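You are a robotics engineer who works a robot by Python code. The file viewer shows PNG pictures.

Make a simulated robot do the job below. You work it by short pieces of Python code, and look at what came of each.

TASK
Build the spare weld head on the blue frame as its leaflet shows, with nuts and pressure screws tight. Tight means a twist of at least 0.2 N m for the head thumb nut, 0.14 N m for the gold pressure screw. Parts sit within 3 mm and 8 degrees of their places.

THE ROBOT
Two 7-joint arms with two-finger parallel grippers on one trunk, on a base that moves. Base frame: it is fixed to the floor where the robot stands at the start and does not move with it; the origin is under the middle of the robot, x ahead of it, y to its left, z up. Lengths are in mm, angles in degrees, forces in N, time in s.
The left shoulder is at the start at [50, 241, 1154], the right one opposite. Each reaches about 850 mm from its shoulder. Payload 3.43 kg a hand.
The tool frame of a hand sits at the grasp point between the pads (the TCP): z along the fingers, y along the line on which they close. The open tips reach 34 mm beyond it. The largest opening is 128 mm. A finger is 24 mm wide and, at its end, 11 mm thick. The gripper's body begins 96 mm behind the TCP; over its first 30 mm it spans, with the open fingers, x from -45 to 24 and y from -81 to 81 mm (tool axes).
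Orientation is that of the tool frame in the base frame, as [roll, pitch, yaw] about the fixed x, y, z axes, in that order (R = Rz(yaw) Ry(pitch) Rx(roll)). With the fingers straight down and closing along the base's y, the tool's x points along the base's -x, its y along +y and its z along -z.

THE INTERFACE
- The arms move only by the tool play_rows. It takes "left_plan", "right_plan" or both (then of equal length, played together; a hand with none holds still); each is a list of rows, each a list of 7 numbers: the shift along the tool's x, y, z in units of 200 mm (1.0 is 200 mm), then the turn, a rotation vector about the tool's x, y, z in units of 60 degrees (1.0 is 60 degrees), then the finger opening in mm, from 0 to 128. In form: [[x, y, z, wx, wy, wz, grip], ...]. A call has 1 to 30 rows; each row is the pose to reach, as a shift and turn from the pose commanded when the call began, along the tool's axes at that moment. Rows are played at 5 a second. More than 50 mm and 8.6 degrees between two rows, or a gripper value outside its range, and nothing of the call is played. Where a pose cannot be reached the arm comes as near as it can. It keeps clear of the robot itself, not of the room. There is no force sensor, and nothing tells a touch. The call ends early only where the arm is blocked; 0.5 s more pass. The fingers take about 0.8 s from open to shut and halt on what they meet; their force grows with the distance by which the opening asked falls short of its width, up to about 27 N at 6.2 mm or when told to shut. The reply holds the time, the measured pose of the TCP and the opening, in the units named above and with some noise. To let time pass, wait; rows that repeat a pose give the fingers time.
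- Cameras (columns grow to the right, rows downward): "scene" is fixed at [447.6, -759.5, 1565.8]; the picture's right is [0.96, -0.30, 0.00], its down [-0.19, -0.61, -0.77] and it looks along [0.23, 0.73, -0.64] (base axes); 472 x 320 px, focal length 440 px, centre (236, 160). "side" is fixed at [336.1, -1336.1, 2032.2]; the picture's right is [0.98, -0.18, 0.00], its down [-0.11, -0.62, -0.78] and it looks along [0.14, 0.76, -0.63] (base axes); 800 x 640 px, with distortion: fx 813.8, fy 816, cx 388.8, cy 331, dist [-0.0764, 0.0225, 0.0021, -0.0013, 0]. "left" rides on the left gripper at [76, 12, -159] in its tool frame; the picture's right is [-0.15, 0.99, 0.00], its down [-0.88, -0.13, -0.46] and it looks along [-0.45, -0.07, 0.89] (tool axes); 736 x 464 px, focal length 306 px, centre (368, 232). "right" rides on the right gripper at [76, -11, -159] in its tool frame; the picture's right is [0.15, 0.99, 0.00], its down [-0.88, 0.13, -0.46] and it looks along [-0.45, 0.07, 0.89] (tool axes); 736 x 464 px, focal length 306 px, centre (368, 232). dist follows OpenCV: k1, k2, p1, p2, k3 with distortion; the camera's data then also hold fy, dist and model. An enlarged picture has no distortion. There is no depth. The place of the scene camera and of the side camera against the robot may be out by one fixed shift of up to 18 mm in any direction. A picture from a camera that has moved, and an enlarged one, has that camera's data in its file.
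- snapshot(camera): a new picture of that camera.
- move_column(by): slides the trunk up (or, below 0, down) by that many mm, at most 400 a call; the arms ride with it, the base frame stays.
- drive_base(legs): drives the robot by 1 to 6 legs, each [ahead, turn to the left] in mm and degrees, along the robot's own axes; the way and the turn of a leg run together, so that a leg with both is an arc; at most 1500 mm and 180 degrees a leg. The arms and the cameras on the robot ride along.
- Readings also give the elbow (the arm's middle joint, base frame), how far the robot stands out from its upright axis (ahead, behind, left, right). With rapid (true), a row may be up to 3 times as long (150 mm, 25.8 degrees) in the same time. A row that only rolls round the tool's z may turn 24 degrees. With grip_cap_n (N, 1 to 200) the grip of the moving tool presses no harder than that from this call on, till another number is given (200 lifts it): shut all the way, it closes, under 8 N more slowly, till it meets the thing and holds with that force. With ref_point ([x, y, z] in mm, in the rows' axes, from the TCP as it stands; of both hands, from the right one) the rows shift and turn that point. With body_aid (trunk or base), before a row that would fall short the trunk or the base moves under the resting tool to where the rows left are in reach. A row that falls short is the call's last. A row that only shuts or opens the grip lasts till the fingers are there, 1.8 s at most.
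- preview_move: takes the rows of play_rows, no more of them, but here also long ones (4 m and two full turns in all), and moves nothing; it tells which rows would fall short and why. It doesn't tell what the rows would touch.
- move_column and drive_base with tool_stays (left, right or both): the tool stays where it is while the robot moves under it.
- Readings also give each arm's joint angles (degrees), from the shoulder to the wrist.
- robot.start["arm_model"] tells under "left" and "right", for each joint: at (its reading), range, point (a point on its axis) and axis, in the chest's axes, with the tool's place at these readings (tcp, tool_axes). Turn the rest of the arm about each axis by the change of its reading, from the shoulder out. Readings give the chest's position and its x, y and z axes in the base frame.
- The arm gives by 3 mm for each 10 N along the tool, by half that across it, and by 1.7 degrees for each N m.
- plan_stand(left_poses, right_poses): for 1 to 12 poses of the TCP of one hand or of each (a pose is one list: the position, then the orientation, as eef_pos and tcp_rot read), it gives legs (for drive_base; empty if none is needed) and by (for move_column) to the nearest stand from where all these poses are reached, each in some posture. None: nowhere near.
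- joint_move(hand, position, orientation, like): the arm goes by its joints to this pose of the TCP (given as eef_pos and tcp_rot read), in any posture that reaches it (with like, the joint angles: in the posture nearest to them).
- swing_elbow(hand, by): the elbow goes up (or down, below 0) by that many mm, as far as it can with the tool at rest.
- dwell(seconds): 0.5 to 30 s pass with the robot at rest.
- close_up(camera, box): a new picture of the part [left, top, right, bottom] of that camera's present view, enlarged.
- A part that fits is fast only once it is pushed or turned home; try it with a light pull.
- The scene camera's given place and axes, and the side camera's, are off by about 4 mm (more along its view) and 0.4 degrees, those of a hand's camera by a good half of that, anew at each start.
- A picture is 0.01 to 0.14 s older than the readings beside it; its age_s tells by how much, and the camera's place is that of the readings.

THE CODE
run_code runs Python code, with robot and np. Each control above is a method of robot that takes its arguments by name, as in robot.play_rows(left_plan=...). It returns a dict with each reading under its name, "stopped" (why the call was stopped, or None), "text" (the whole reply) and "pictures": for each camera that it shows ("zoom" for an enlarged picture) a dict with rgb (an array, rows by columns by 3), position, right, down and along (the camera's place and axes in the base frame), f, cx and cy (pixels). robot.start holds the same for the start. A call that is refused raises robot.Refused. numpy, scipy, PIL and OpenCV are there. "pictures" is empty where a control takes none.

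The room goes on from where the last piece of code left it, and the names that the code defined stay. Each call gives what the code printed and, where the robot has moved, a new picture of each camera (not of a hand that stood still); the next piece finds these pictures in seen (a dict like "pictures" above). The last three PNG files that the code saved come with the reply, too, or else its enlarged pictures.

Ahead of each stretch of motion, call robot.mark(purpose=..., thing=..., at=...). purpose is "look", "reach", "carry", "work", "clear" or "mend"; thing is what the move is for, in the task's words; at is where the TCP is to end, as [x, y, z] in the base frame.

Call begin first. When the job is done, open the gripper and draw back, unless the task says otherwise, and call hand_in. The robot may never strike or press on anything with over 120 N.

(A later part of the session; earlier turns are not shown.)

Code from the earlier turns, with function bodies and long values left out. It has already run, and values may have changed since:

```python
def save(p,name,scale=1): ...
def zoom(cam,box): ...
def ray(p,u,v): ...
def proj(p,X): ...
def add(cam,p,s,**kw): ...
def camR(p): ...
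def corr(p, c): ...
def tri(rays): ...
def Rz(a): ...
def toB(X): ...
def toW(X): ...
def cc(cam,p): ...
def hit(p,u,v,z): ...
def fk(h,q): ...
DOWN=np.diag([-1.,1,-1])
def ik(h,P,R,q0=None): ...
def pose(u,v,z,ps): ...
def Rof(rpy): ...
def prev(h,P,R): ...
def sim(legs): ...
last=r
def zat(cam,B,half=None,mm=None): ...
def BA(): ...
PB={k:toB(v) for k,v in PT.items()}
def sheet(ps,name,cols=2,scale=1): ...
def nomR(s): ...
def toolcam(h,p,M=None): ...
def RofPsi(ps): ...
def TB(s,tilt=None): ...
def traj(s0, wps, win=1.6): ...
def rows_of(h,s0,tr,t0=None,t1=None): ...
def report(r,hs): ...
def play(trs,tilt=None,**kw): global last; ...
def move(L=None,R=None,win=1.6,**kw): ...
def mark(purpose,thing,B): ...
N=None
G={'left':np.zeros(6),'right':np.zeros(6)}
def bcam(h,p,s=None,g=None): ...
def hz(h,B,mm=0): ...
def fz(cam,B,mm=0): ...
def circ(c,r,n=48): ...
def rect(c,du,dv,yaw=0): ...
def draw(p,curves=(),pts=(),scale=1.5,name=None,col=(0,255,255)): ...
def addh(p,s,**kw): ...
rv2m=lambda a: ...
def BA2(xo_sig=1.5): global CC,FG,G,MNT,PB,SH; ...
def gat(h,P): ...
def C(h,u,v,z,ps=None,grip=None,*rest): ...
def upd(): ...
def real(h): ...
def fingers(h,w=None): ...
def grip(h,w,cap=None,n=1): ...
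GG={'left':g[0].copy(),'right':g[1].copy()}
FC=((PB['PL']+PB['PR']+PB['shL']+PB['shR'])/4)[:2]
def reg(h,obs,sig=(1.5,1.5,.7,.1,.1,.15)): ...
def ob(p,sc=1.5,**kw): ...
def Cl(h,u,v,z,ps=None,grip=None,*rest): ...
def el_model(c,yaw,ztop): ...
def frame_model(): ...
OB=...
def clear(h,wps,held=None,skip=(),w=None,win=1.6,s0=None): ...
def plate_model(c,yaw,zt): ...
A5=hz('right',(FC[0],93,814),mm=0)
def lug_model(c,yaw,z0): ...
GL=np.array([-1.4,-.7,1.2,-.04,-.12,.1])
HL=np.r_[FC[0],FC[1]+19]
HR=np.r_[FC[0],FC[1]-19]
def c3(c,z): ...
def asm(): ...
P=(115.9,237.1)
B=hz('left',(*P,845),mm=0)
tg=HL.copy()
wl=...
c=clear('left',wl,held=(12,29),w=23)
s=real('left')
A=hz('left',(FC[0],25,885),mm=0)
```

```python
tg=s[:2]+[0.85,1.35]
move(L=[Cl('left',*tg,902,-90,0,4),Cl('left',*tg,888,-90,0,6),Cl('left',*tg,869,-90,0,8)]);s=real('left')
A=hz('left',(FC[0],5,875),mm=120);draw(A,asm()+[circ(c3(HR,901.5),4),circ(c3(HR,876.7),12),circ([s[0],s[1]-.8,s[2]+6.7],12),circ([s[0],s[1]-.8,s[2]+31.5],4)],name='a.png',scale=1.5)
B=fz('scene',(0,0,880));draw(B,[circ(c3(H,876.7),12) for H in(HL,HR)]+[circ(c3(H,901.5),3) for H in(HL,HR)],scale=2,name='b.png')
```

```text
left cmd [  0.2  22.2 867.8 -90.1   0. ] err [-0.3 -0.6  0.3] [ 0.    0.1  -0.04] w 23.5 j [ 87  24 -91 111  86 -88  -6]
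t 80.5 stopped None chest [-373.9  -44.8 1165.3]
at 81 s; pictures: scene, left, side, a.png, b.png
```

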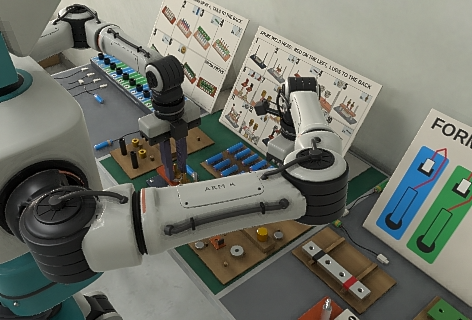

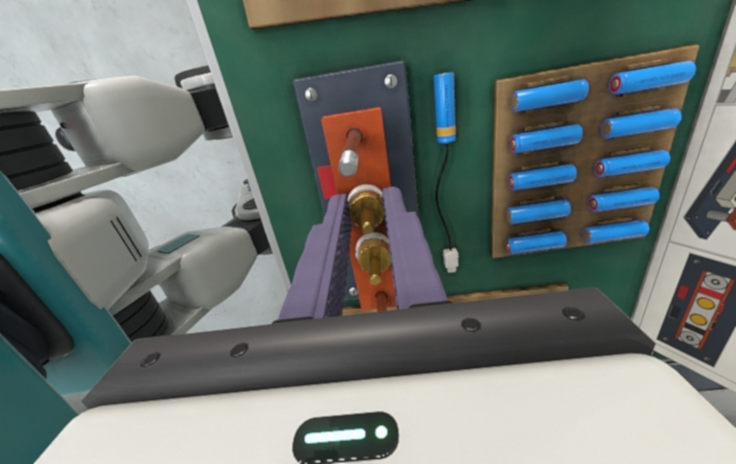

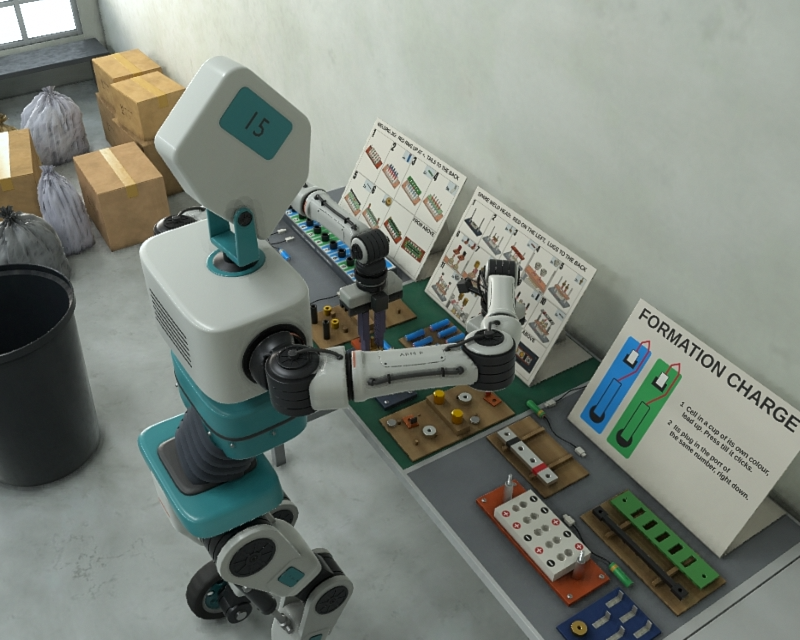

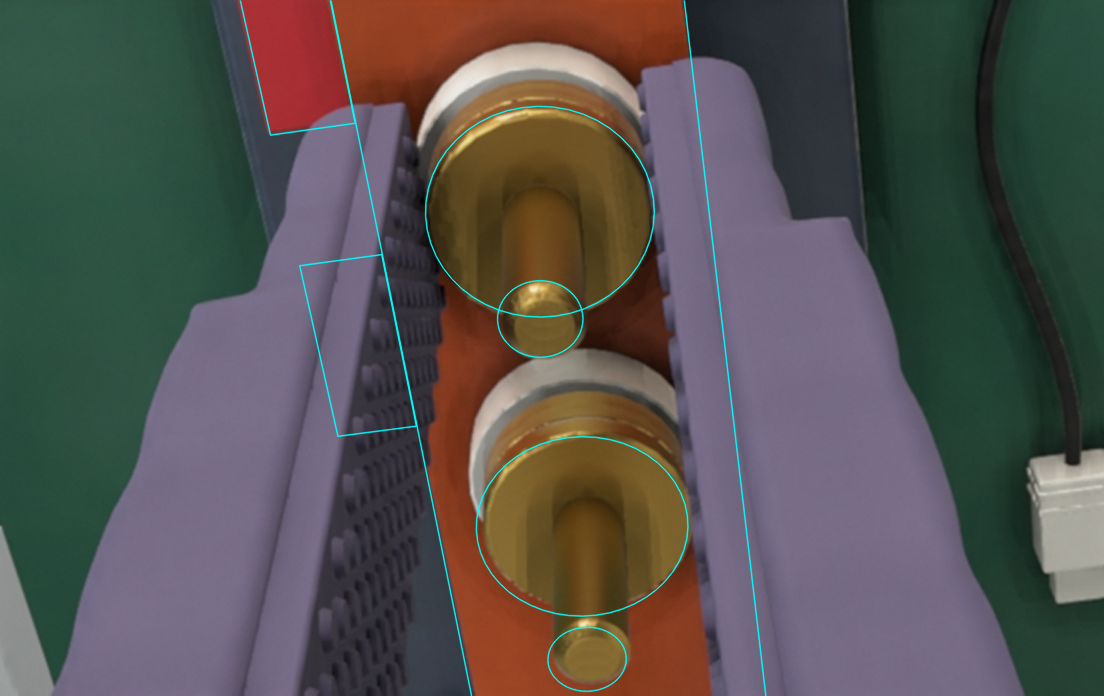

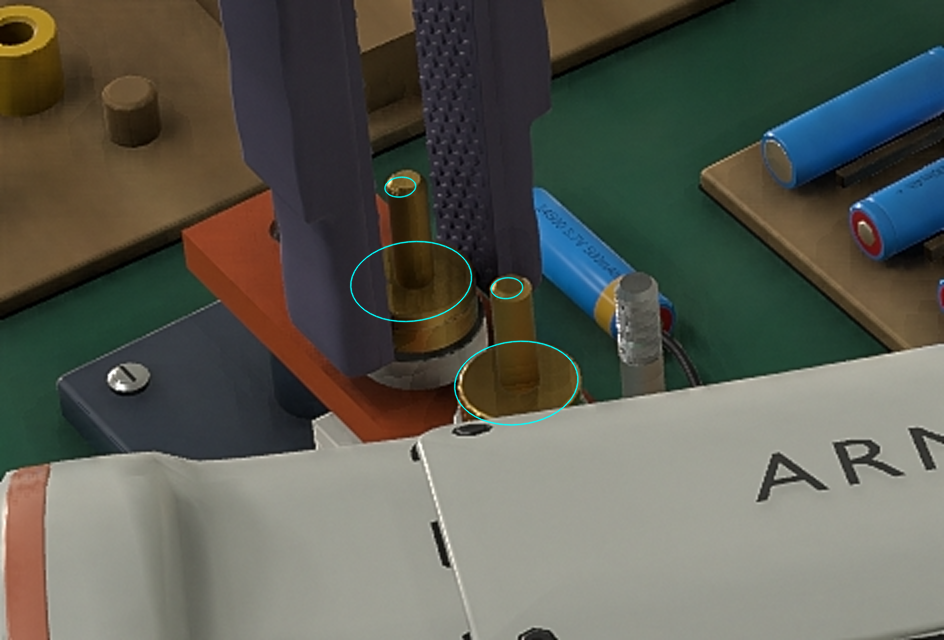

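```python
mark('clear','second brass plunger',(*HL,912))
grip('left',33)
OB['pinL']=(*HL,4,902);OB['flL']=(*HL,12,877)
wl=[(N,N,914,N,33,22),C('left',62,36,920,-88,30,40),C('left',45,160,905,-78,28,40),C('left',10.9,256.4,882,-68,28,35),C('left',10.9,256.4,866,-68,28,14)]
c=clear('left',wl,skip=['flL','bushL','plate']);assert min(c.values(),default=99)>3
P=np.array([167.6,-188.5])+Rz(8.4)[:2,:2]@[1.0,0]
mark('reach','red lug',(*P,819))
move(L=wl,R=[C('right',*P,842,-81.6,26,14),C('right',*P,819,-81.6,26,12)])
grip('right',0,15);upd();s=real('right')
def held_lug(s,sign,dz=-8.3,off=(0,0)):
    yaw=s[3]+(180 if sign>0 else 0)   # sign>0: tab toward the camera side
    c=s[:2]+(Rz(s[3])@DOWN)[:2,:2]@np.array(off)-Rz(yaw)[:2,:2]@[18.4,0]
    return lug_model(c,yaw,s[2]+dz)
A=hz('right',(169,-198,820),mm=0);draw(A,held_lug(s,1),name='a.png')
B=hz('left',(10,245,824),mm=130);draw(B,[circ(PB[k],r) for k,r in(('spA',9),('spA',5),('spB',9),('spB',5),('pg2',5),('slA',7.5),('slA',5))],name='b.png')
```

```text
left cmd [  0.2  22.2 867.8 -90.1  33. ] err [-0.3 -0.5  0.3] [ 0.    0.1  -0.04] w 32.6 j [ 87  24 -91 111  86 -88  -6]
t 81.3 stopped None chest [-373.9  -44.8 1165.3]
rows 13 near {'slA': 12.3, 'pinL': 5.4}
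left cmd [ 11.8 257.3 865.  -68.   28. ] err [0.  0.6 0.7] [ 0.   -0.    0.06] w 28.6 j [ 88  65 -92 117  88 -87 -18]
right cmd [ 169.5 -189.3  818.7  -81.6   26. ] err [ 1.   1.1 -1.5] [ 0.03 -0.2  -0.29] w 26.4 j [  89   29 -101   78  -89   78  -47]
t 84.3 stopped None chest [-375.2  -43.6 1157.2]
right cmd [ 169.5 -189.3  818.7  -81.6    0. ] err [ 1.   1.3 -1.4] [ 0.03 -0.2  -0.19] w 14.5 j [  89   29 -101   78  -89   78  -47]
t 85.5 stopped None chest [-375.1  -43.5 1157.2]
at 86 s; pictures: scene, right, left, side, a.png, b.png
```

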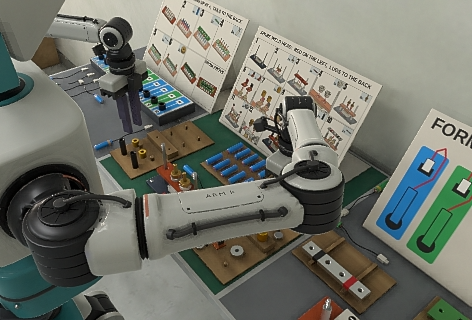

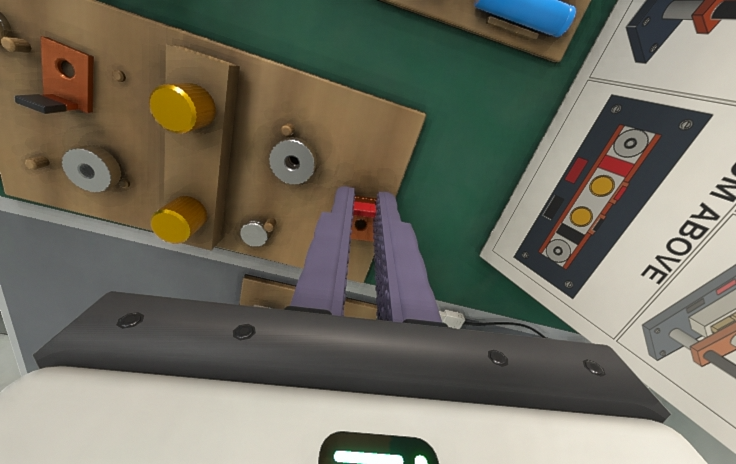

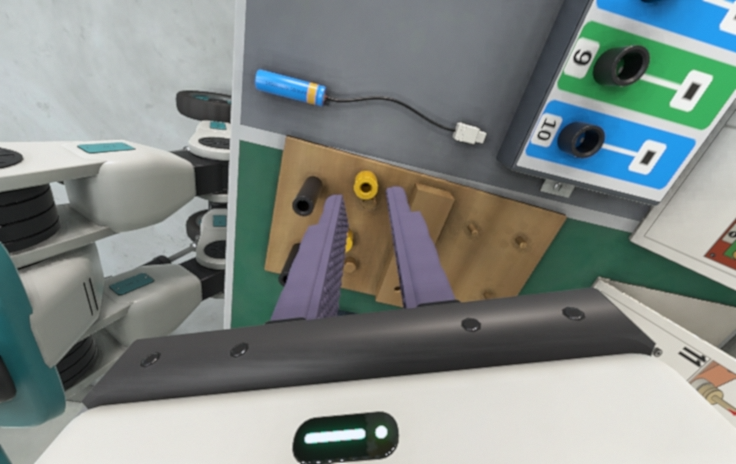

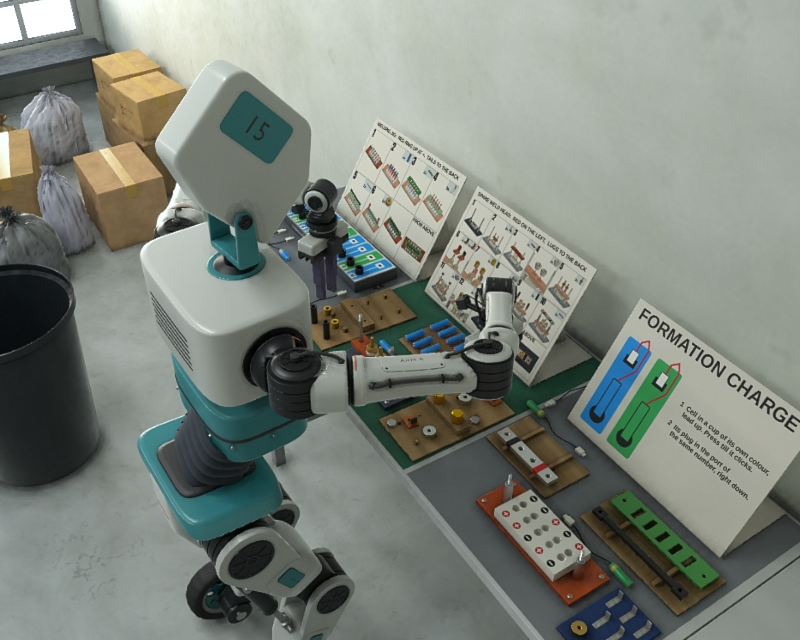

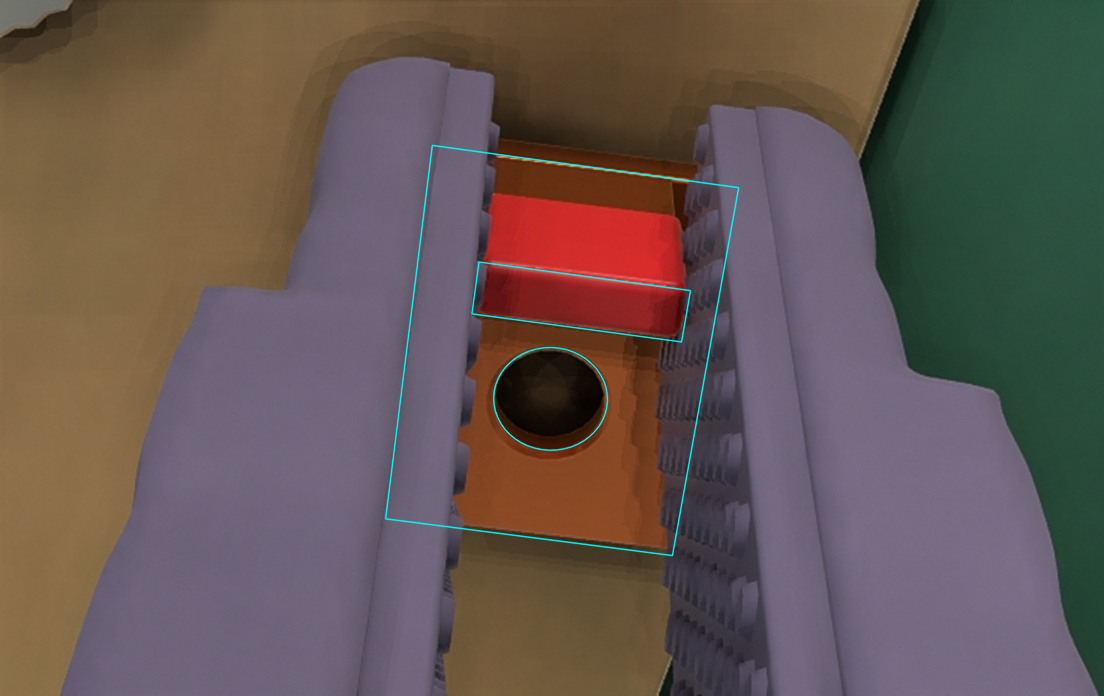

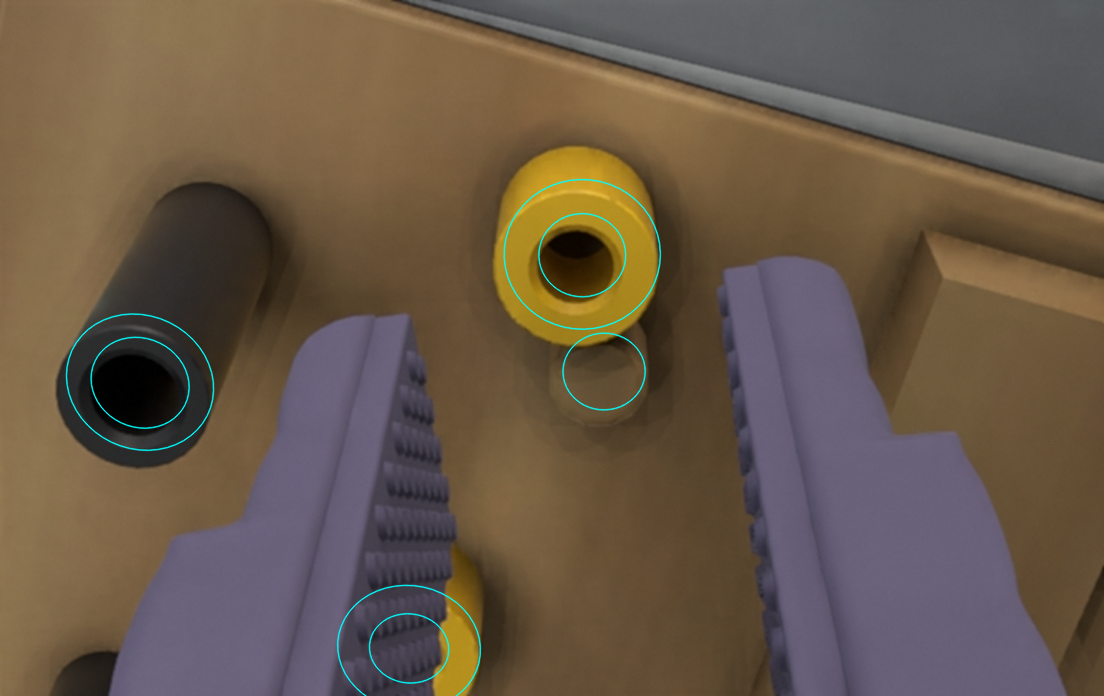

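```python
OB.pop('lugR')
GR=np.array([-1.2,.8,.3,0,.05,-.15]);G['right']=GR.copy()
tg=HL+[18.4+.5,0]
wr=[(N,N,845,N,0,16),C('right',120,-90,915,-135,0,40),Cl('right',45,15,934,-175,0,40),Cl('right',*tg,934,-180,0,22),Cl('right',*tg,920,-180,0,10)]
c=clear('right',wr,held=(34,13),w=15);assert min(c.values(),default=99)>3
mark('carry','red lug onto the left plunger',(*tg,889))
move(R=wr);s=real('right')
def asm2(): return plate_model(FC,0,858.3)[:3]+frame_model()[3:5]+[circ(c3(FC+[0,v],937),2.6) for v in(-66,66)]+frame_model()[7:]
A=hz('right',(FC[0],10,895),mm=130);draw(A,asm2()+held_lug(s,1)+[circ(c3(H,901.5),3) for H in(HL,HR)]+[circ(c3(H,876.5),12) for H in(HL,HR)],name='a.png',scale=2)
B=fz('scene',(0,0,890));draw(B,held_lug(s,1)+[circ(c3(H,901.5),3) for H in(HL,HR)],scale=2,name='b.png')
```

```text
rows 18 near {'postL': 12.8, 'pinR': 5.6, 'nutB': 5.2, 'pinL': 5.6}
right cmd [  18.2   19.6  919.7 -179.8    0. ] err [-0.8 -1.2  1.6] [-0.    0.1  -0.19] w 14.5 j [102   5 -97  92 -78  84  88]
t 89.4 stopped None chest [-375.   -43.8 1158.6]
at 89 s; pictures: scene, right, side, a.png, b.png
```

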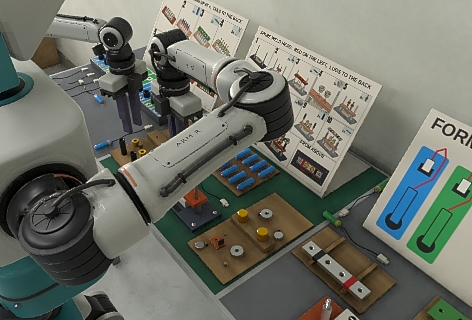

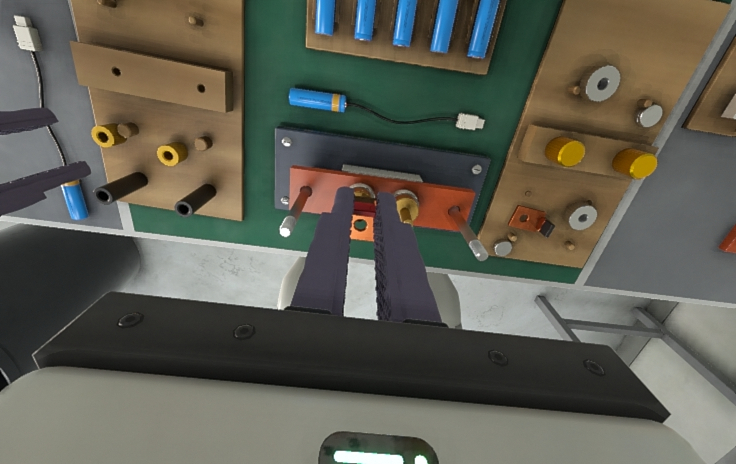

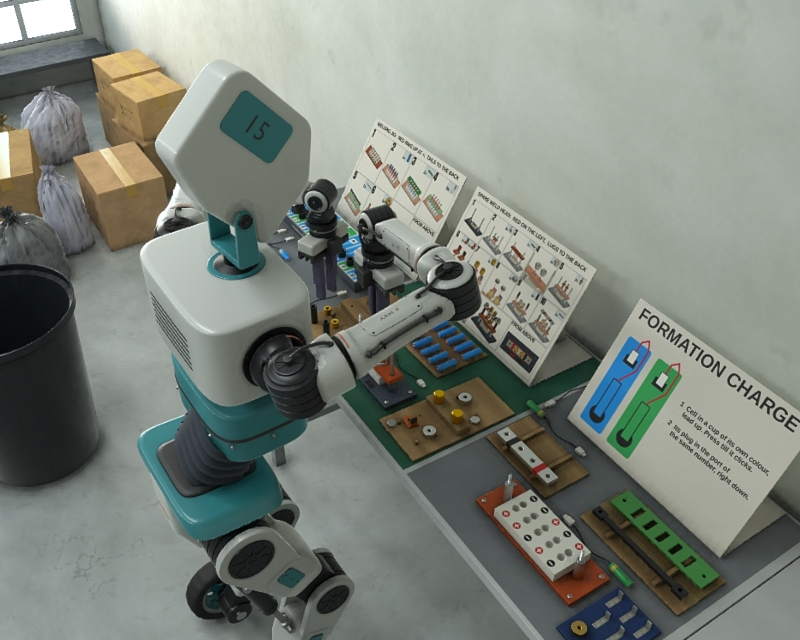

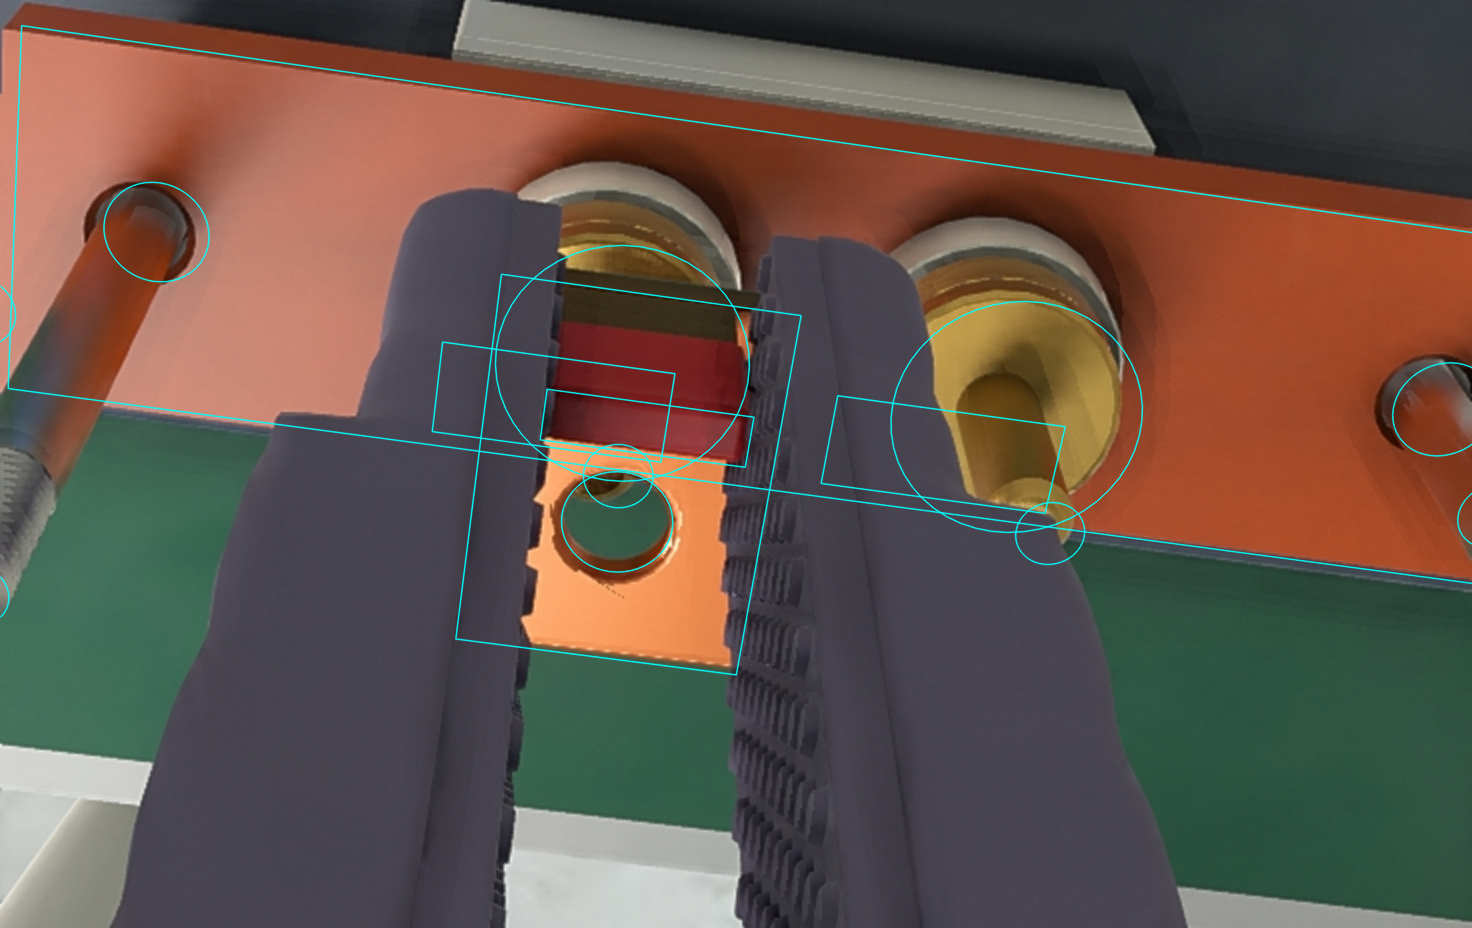

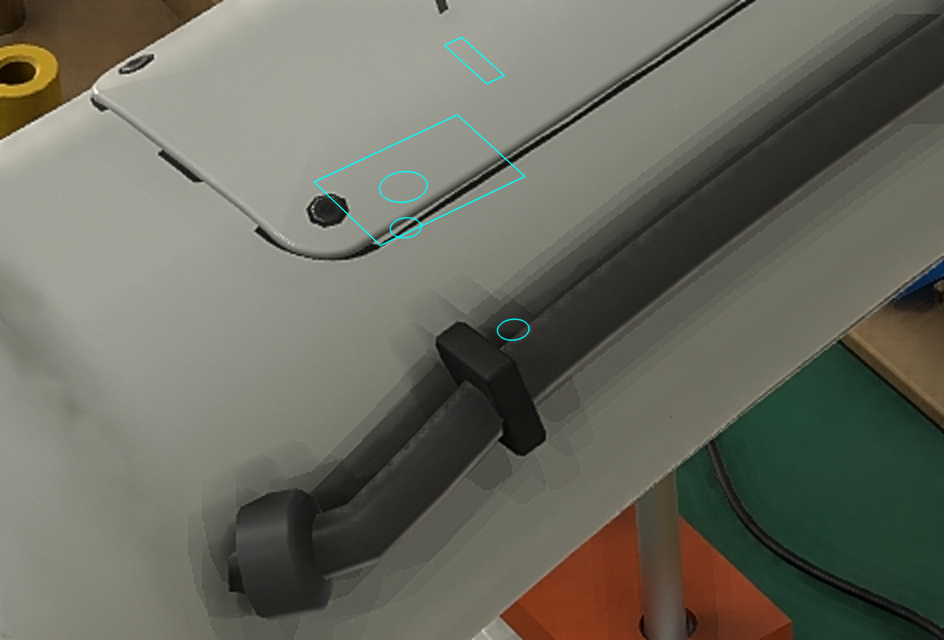

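```python
A1=hz('right',(FC[0],5,900),mm=0);draw(A1,held_lug(s,1)[1:2]+[circ(c3(H,900.7),4) for H in(HL,HR)]+[circ(c3(H,876.5),12) for H in(HL,HR)],name='a.png',scale=2)
A2=hz('right',(FC[0],0,880),mm=260);draw(A2,asm2(),name='b.png',scale=2)
```

```text
at 89 s; pictures: a.png, b.png
```

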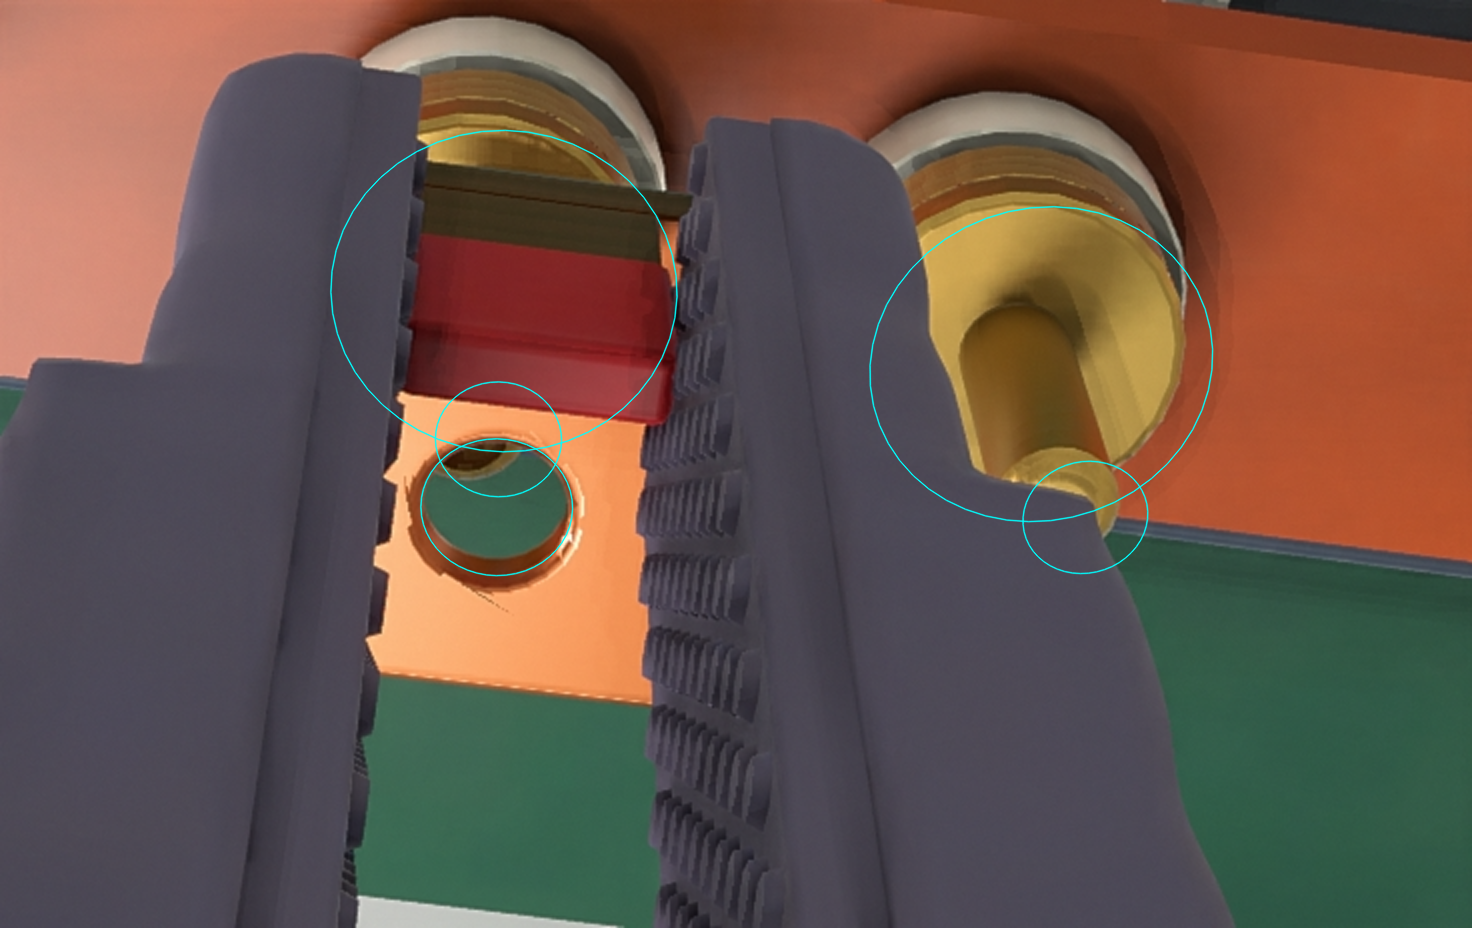

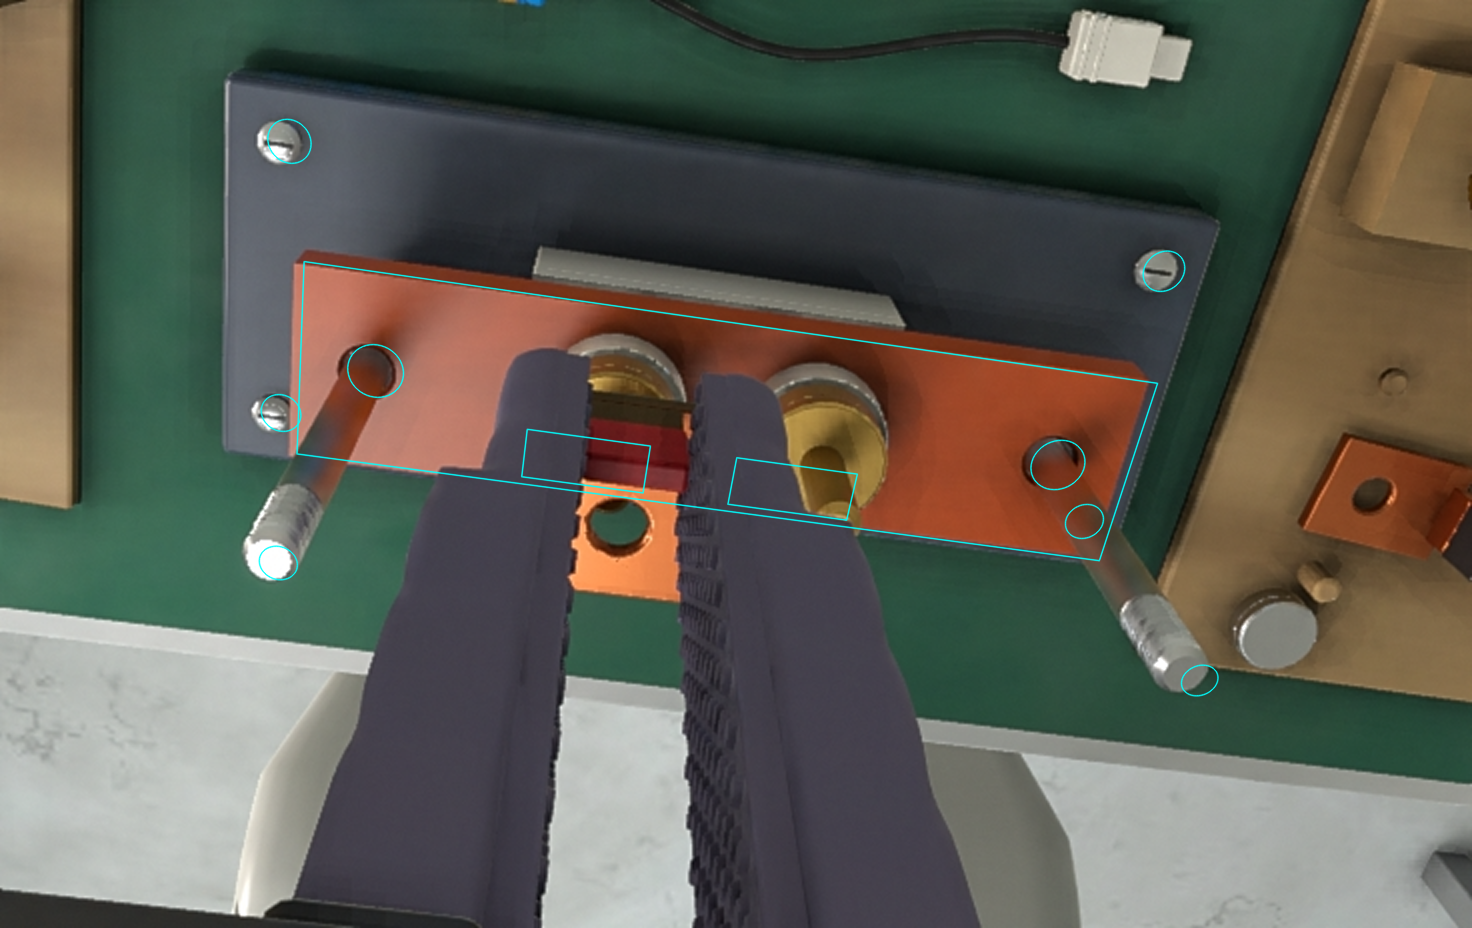

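```python
addh(A2,2,sBL=(280,143),sBR=(1157,271),sFL=(272,414),PL=(272,562),PR=(1186,672),capA=(1276,634),lugK=(1372,495))
addh(A5,1.5,sFL=(275,283),sBL=(849,379))
FCold=FC.copy();GGold={k:v.copy() for k,v in GG.items()}
g=BA2()
for k in('PL','PR','shL','shR','sFL','sBL','sFR','sBR','capA','lugK','rFL','spA','spB','slA','slB'): print(k,PB[k].round(1),end='; ')
```

```text
C
[[ 0.   -1.74 -0.81  0.02 -0.22 -0.03]
 [-0.29  0.68  1.42 -0.22 -0.02 -0.18]
 [-0.6  -2.06 -3.64 -0.03  0.17 -0.05]
 [ 0.99 -1.72  2.2   0.03  0.31  0.18]]
sh
[-1.26  8.58  6.06]
g
[[-0.84 -0.74  1.21 -0.04 -0.12  0.  ]
 [-1.13  0.42  0.15  0.01  0.03 -0.04]]
finger
[-0.52  0.02  0.03]
rms
0.5421764019473442
mounts [  79.54   11.92 -161.31] [  76.67  -10.1  -156.26]
finger res [-0.57  0.01 -0.74 -1.62 -0.12 -1.57  0.02  0.49  1.25  0.61 -1.06  0.32  0.73 -1.87 -1.09  0.4   1.99  1.5   1.3   0.64  0.11  0.8   0.35 -0.07]
track [[0.19, 0.07, 0.13], [-0.9, 0.03, 0.2], [0.43, -0.13, -0.29], [-0.59, 0.45, -0.34], [0.42, -0.18, 0.0], [0.07, -0.81, 0.18], [-0.0, 0.42, 0.15]] [[-0.03, 0.02, -0.01], [0.03, -0.02, 0.07], [0.02, -0.06, 0.02], [-0.03, -0.04, 0.02], [0.01, 0.0, 0.03], [-0.06, 0.02, -0.11], [0.16, 0.01, -0.05]]
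[('eBFR', 'left', array([-0.1,  2.9])), ('eBFL', 'left', array([0.5, 2.6])), ('eAFR', 'right', array([ 1.3, -2.2]))]
PL [ -2.   67.3 935.3]; PR [ -1.8 -64.5 935.3]; shL [ -1.9  67.6 848.1]; shR [ -1.8 -64.5 848.1]; sFL [-31.9  94.5 814. ]; sBL [ 28.2  94.7 813.9]; sFR [-31.7 -91.5 814.2]; sBR [ 28.2 -91.3 814.1]; capA [ -54.8 -148.4  813.4]; lugK [ -16.9 -159.5  810.2]; rFL [-39.6  39.8 812.7]; spA [ 10.8 256.9 823.9]; spB [  1.7 201.5 823.9]; slA [-32.6 243.5 856. ]; slB [-35.2 175.5 856. ];
at 89 s; pictures: none, as the robot has not moved
```

```python
GG={'left':g[0].copy(),'right':g[1].copy()}
FC=((PB['PL']+PB['PR']+PB['shL']+PB['shR'])/4)[:2];HL=FC+[0,19];HR=FC-[0,19];print(FC)
reg('right',ob(A2,2,sBL=(280,143),sBR=(1157,271),sFL=(272,414),PL=(272,562),PR=(1186,672),capA=(1276,634),lugK=(1372,495)),sig=(1.5,1.5,1.2,.1,.1,.15))
s=real('right');p=bcam('right',A1['raw'])
pinL=hit(p,472/2,421/2,900.5);pinR=hit(p,1060/2,503/2,900.5);hole=hit(p,495/2,510/2,s[2]-8.3)
print(pinL,pinR,hole,hit(p,1019/2,352/2,876.3))
draw(p,[circ(hole,5.6),circ(pinL,4),circ(pinR,4),circ(c3(pinL,876.3),12),circ(c3(pinR,876.3),12)],name='a.png',scale=2)
```

```text
[-1.86  1.47]
G [-0.97 -0.5   0.34 -0.06  0.08 -0.2 ] (model [-1.1   0.4   0.15  0.01  0.03 -0.04] ) rms px 0.8176675380213793 real [  17.25   19.07  920.04 -180.05]
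[ -0.56  20.88 900.5 ] [ -0.9 -17.2 900.5] [ -1.15  19.17 911.74] [ -0.78 -17.31 876.3 ]
at 89 s; pictures: a.png
```

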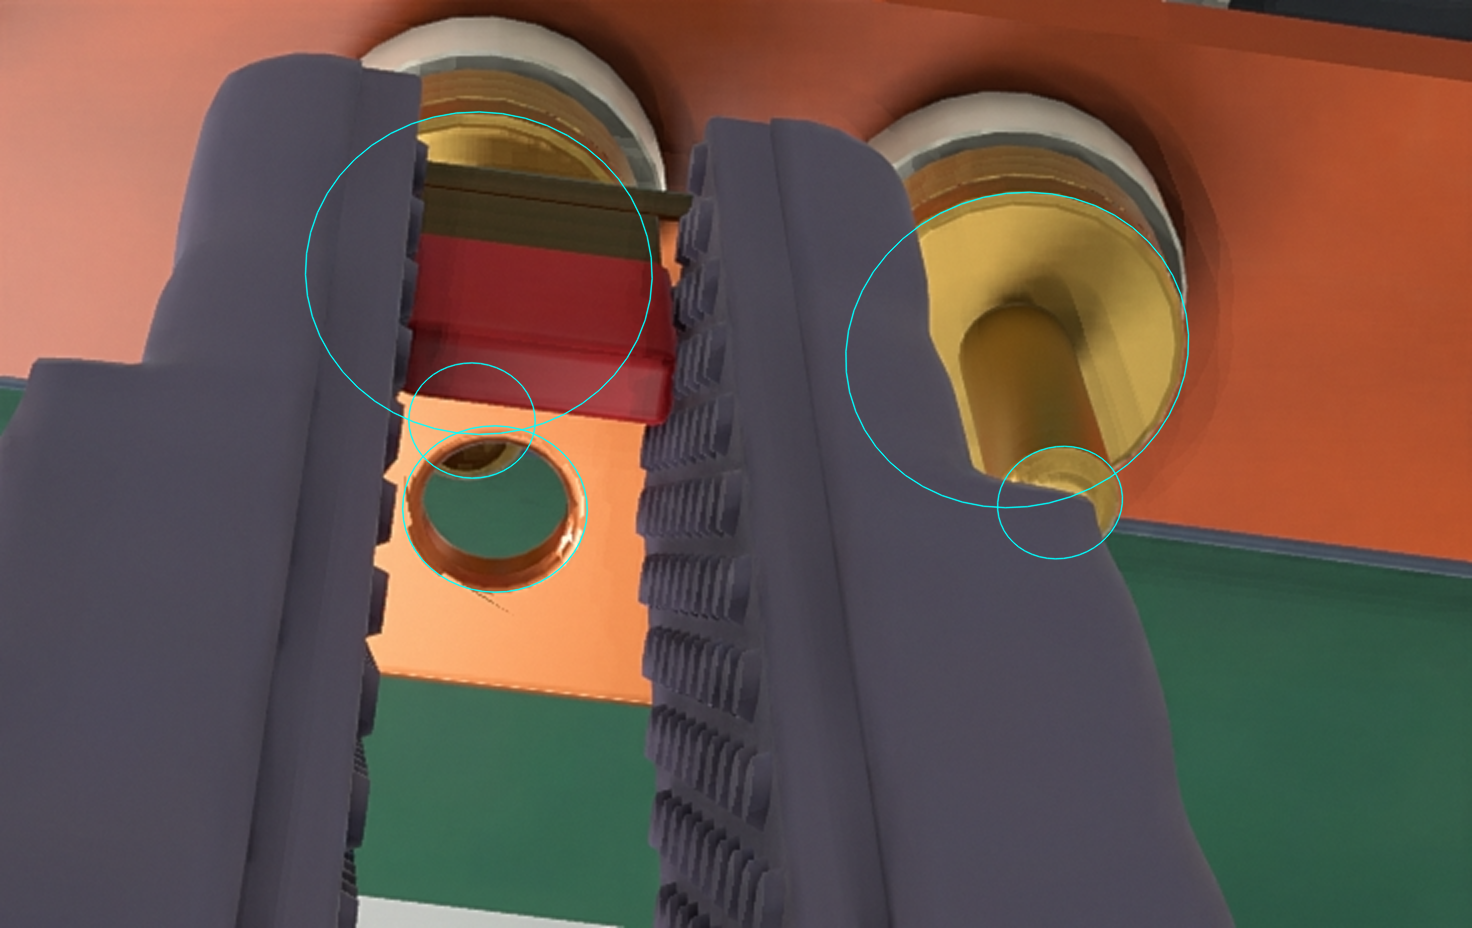

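```python
tg=s[:2]+[0.25,1.6]
move(R=[Cl('right',*tg,917,-180,0,3),Cl('right',*tg,906,-180,0,6),Cl('right',*tg,888,-180,0,8)]);s=real('right')
A1=hz('right',(FC[0],5,890),mm=110);draw(A1,held_lug(s,1)[:2]+[circ(c3(H,900.5),4) for H in(pinL,pinR)]+[circ(c3(pinR,876.3),12)]+asm2()[:3],name='a.png',scale=1.5)
```

```text
right cmd [  18.5   21.2  887.7 -179.8    0. ] err [-0.6 -2.4  0.9] [-0.    0.1  -0.24] w 14.5 j [  99    4 -100   92  -81   81   89]
t 91.1 stopped None chest [-375.   -43.7 1158.6]
at 91 s; pictures: scene, right, side, a.png
```

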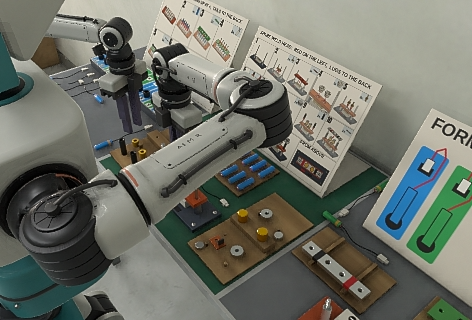

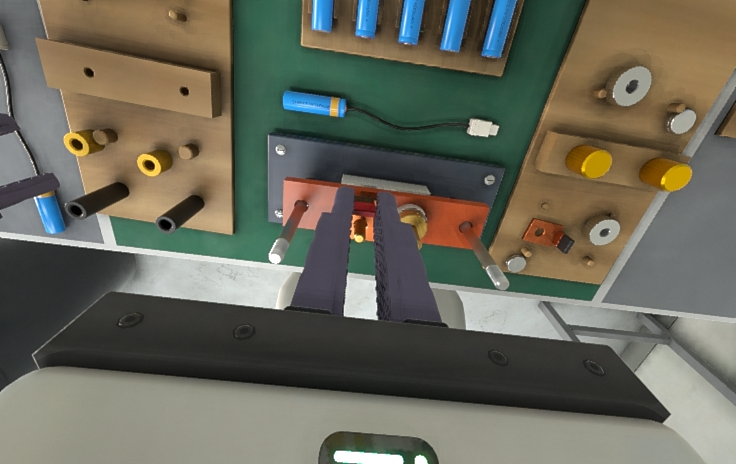

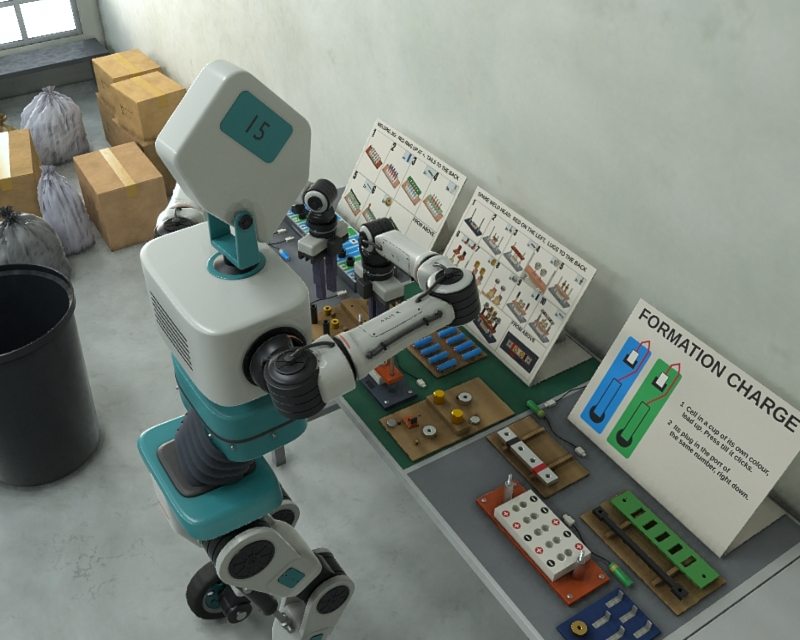

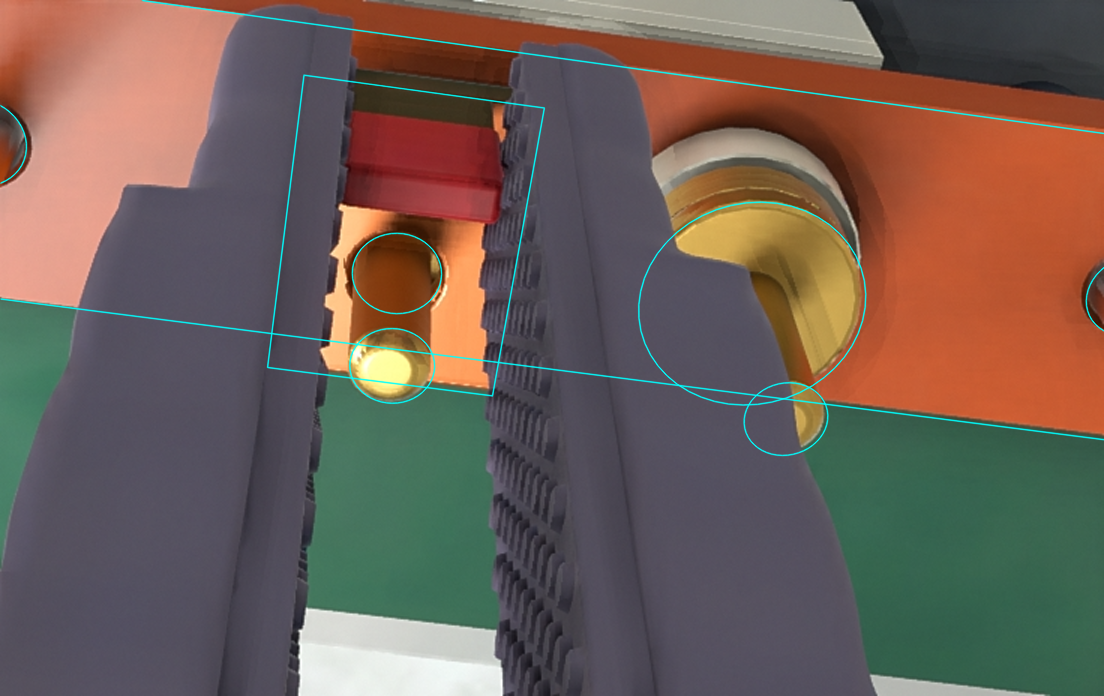

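```python
mark('clear','red lug',(*tg,915))
grip('right',25)
OB['tabL']=(pinL[0]+18,pinL[1],7.5,903.5)
P=(-19.2,-178.0)
mark('reach','black lug',(*P,819))
wr=[(N,N,914,N,25,18),C('right',62,-35,922,-150,26,40),C('right',40,-135,895,-112,26,40),C('right',*P,855,-96.3,26,32),C('right',*P,819,-96.3,26,14)]
c=clear('right',wr,skip=['lugK','tabL']);assert min(c.values(),default=99)>3
move(R=wr);grip('right',0,15);upd();s=real('right');OB.pop('lugK')
A=hz('right',(-18,-170,820),mm=0);draw(A,held_lug(s,-1),name='b.png')
assert 13<last['right_gripper_width']<16.5
```

```text
right cmd [  18.5   21.2  887.7 -179.8   25. ] err [-0.6 -2.4  0.9] [-0.    0.1  -0.24] w 25.3 j [  99    4 -100   92  -81   81   89]
t 91.9 stopped None chest [-375.   -43.7 1158.6]
rows 17 near {'postL': 13.4, 'pinR': 9.8, 'capA': 10.0, 'nutA': 8.2, 'pinL': 8.9, 'flR': 10.8, 'flL': 10.8}
right cmd [ -17.9 -178.4  818.9  -96.3   26. ] err [-0.5 -0.5 -0.7] [-0.2   0.02  0.02] w 25.3 j [  91   42 -106  124  -98   77    1]
t 95.6 stopped None chest [-375.5  -43.5 1160. ]
right cmd [ -17.9 -178.4  818.9  -96.3    0. ] err [-0.3 -0.4 -0.6] [-0.1   0.01 -0.08] w 14.4 j [  91   42 -106  124  -98   77    1]
t 96.8 stopped None chest [-375.5  -43.5 1160. ]
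at 97 s; pictures: scene, right, side, b.png
```

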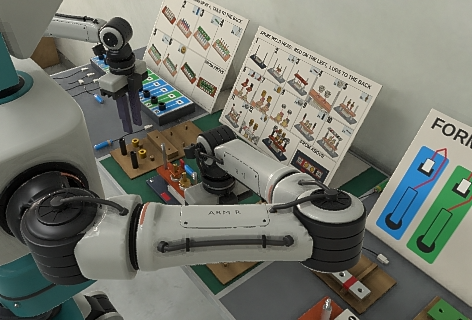

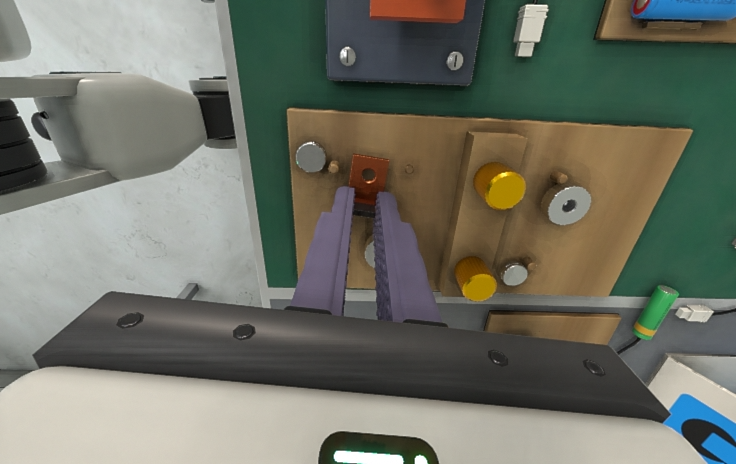

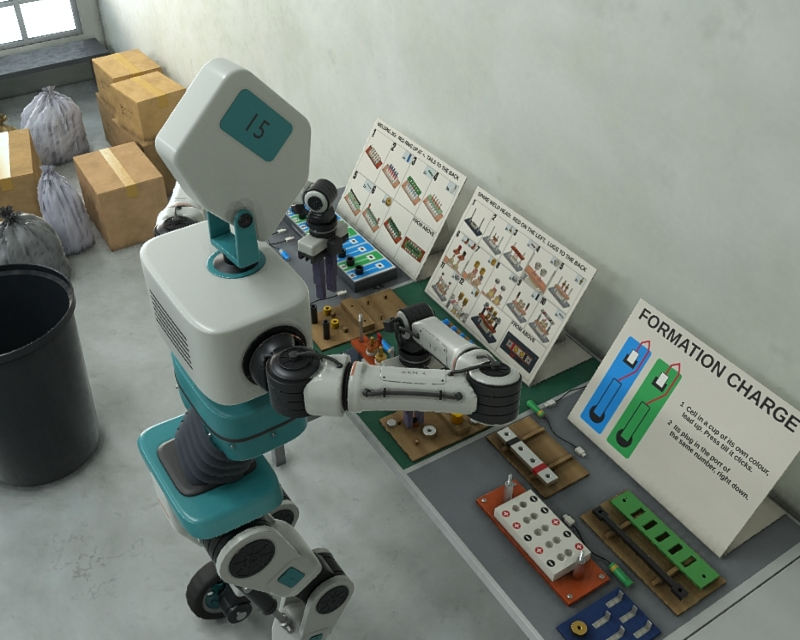

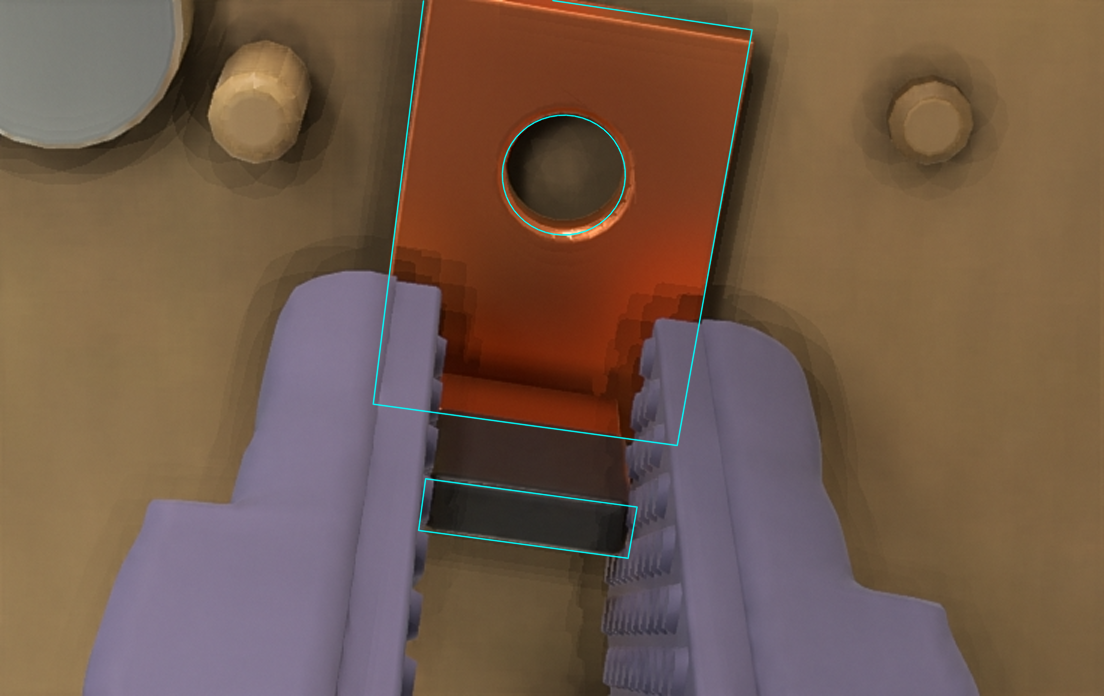

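```python
K1=hz('right',(-40,-150,815),mm=0);draw(K1,[circ(PB['capA'],9.5)],name='b.png')
K2=hz('right',(95,-200,820),mm=220);draw(K2,[circ(PB[k],r) for k,r in(('capB',9.5),('nutB',14),('scA',11.5),('scB',11.5))],name='c.png')
G['right']=np.array([-1.0,0.,.3,-.03,.06,-.15])
pinL=np.array([-0.9,20.8,900.5]);pinR=np.array([-1.1,-17.3,900.5])
tg=pinR[:2]+[18.6,-.15]
wr=[(N,N,842,N,0,16),C('right',45,-125,905,-55,0,40),Cl('right',62,-40,932,-10,0,40),Cl('right',*tg,933,0,0,24),Cl('right',*tg,920,0,0,10)]
c=clear('right',wr,held=(34,13),w=15,skip=['nutA']);assert min(c.values(),default=99)>3
mark('carry','black lug onto the right plunger',(*tg,889))
move(R=wr);s=real('right')
A=hz('right',(FC[0],-5,890),mm=200);draw(A,asm2()+held_lug(s,-1,off=(0.2,0))[1:2]+[circ(H,4) for H in(pinL,pinR)]+[circ(c3(pinR,876.3),12)]+lug_model(pinL,0,880.8),name='a.png',scale=2)
```

```text
rows 17 near {'postR': 13.1, 'pinR': 4.8, 'capA': 2.9, 'scA': 8.4, 'pinL': 4.8, 'tabL': 3.3}
Traceback (most recent call last):
  File "code52", line 8, in <module>
    c=clear('right',wr,held=(34,13),w=15,skip=['nutA']);assert min(c.values(),default=99)>3
                                                               ^^^^^^^^^^^^^^^^^^^^^^^^^^^^
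AssertionError
at 97 s; pictures: b.png, c.png
```

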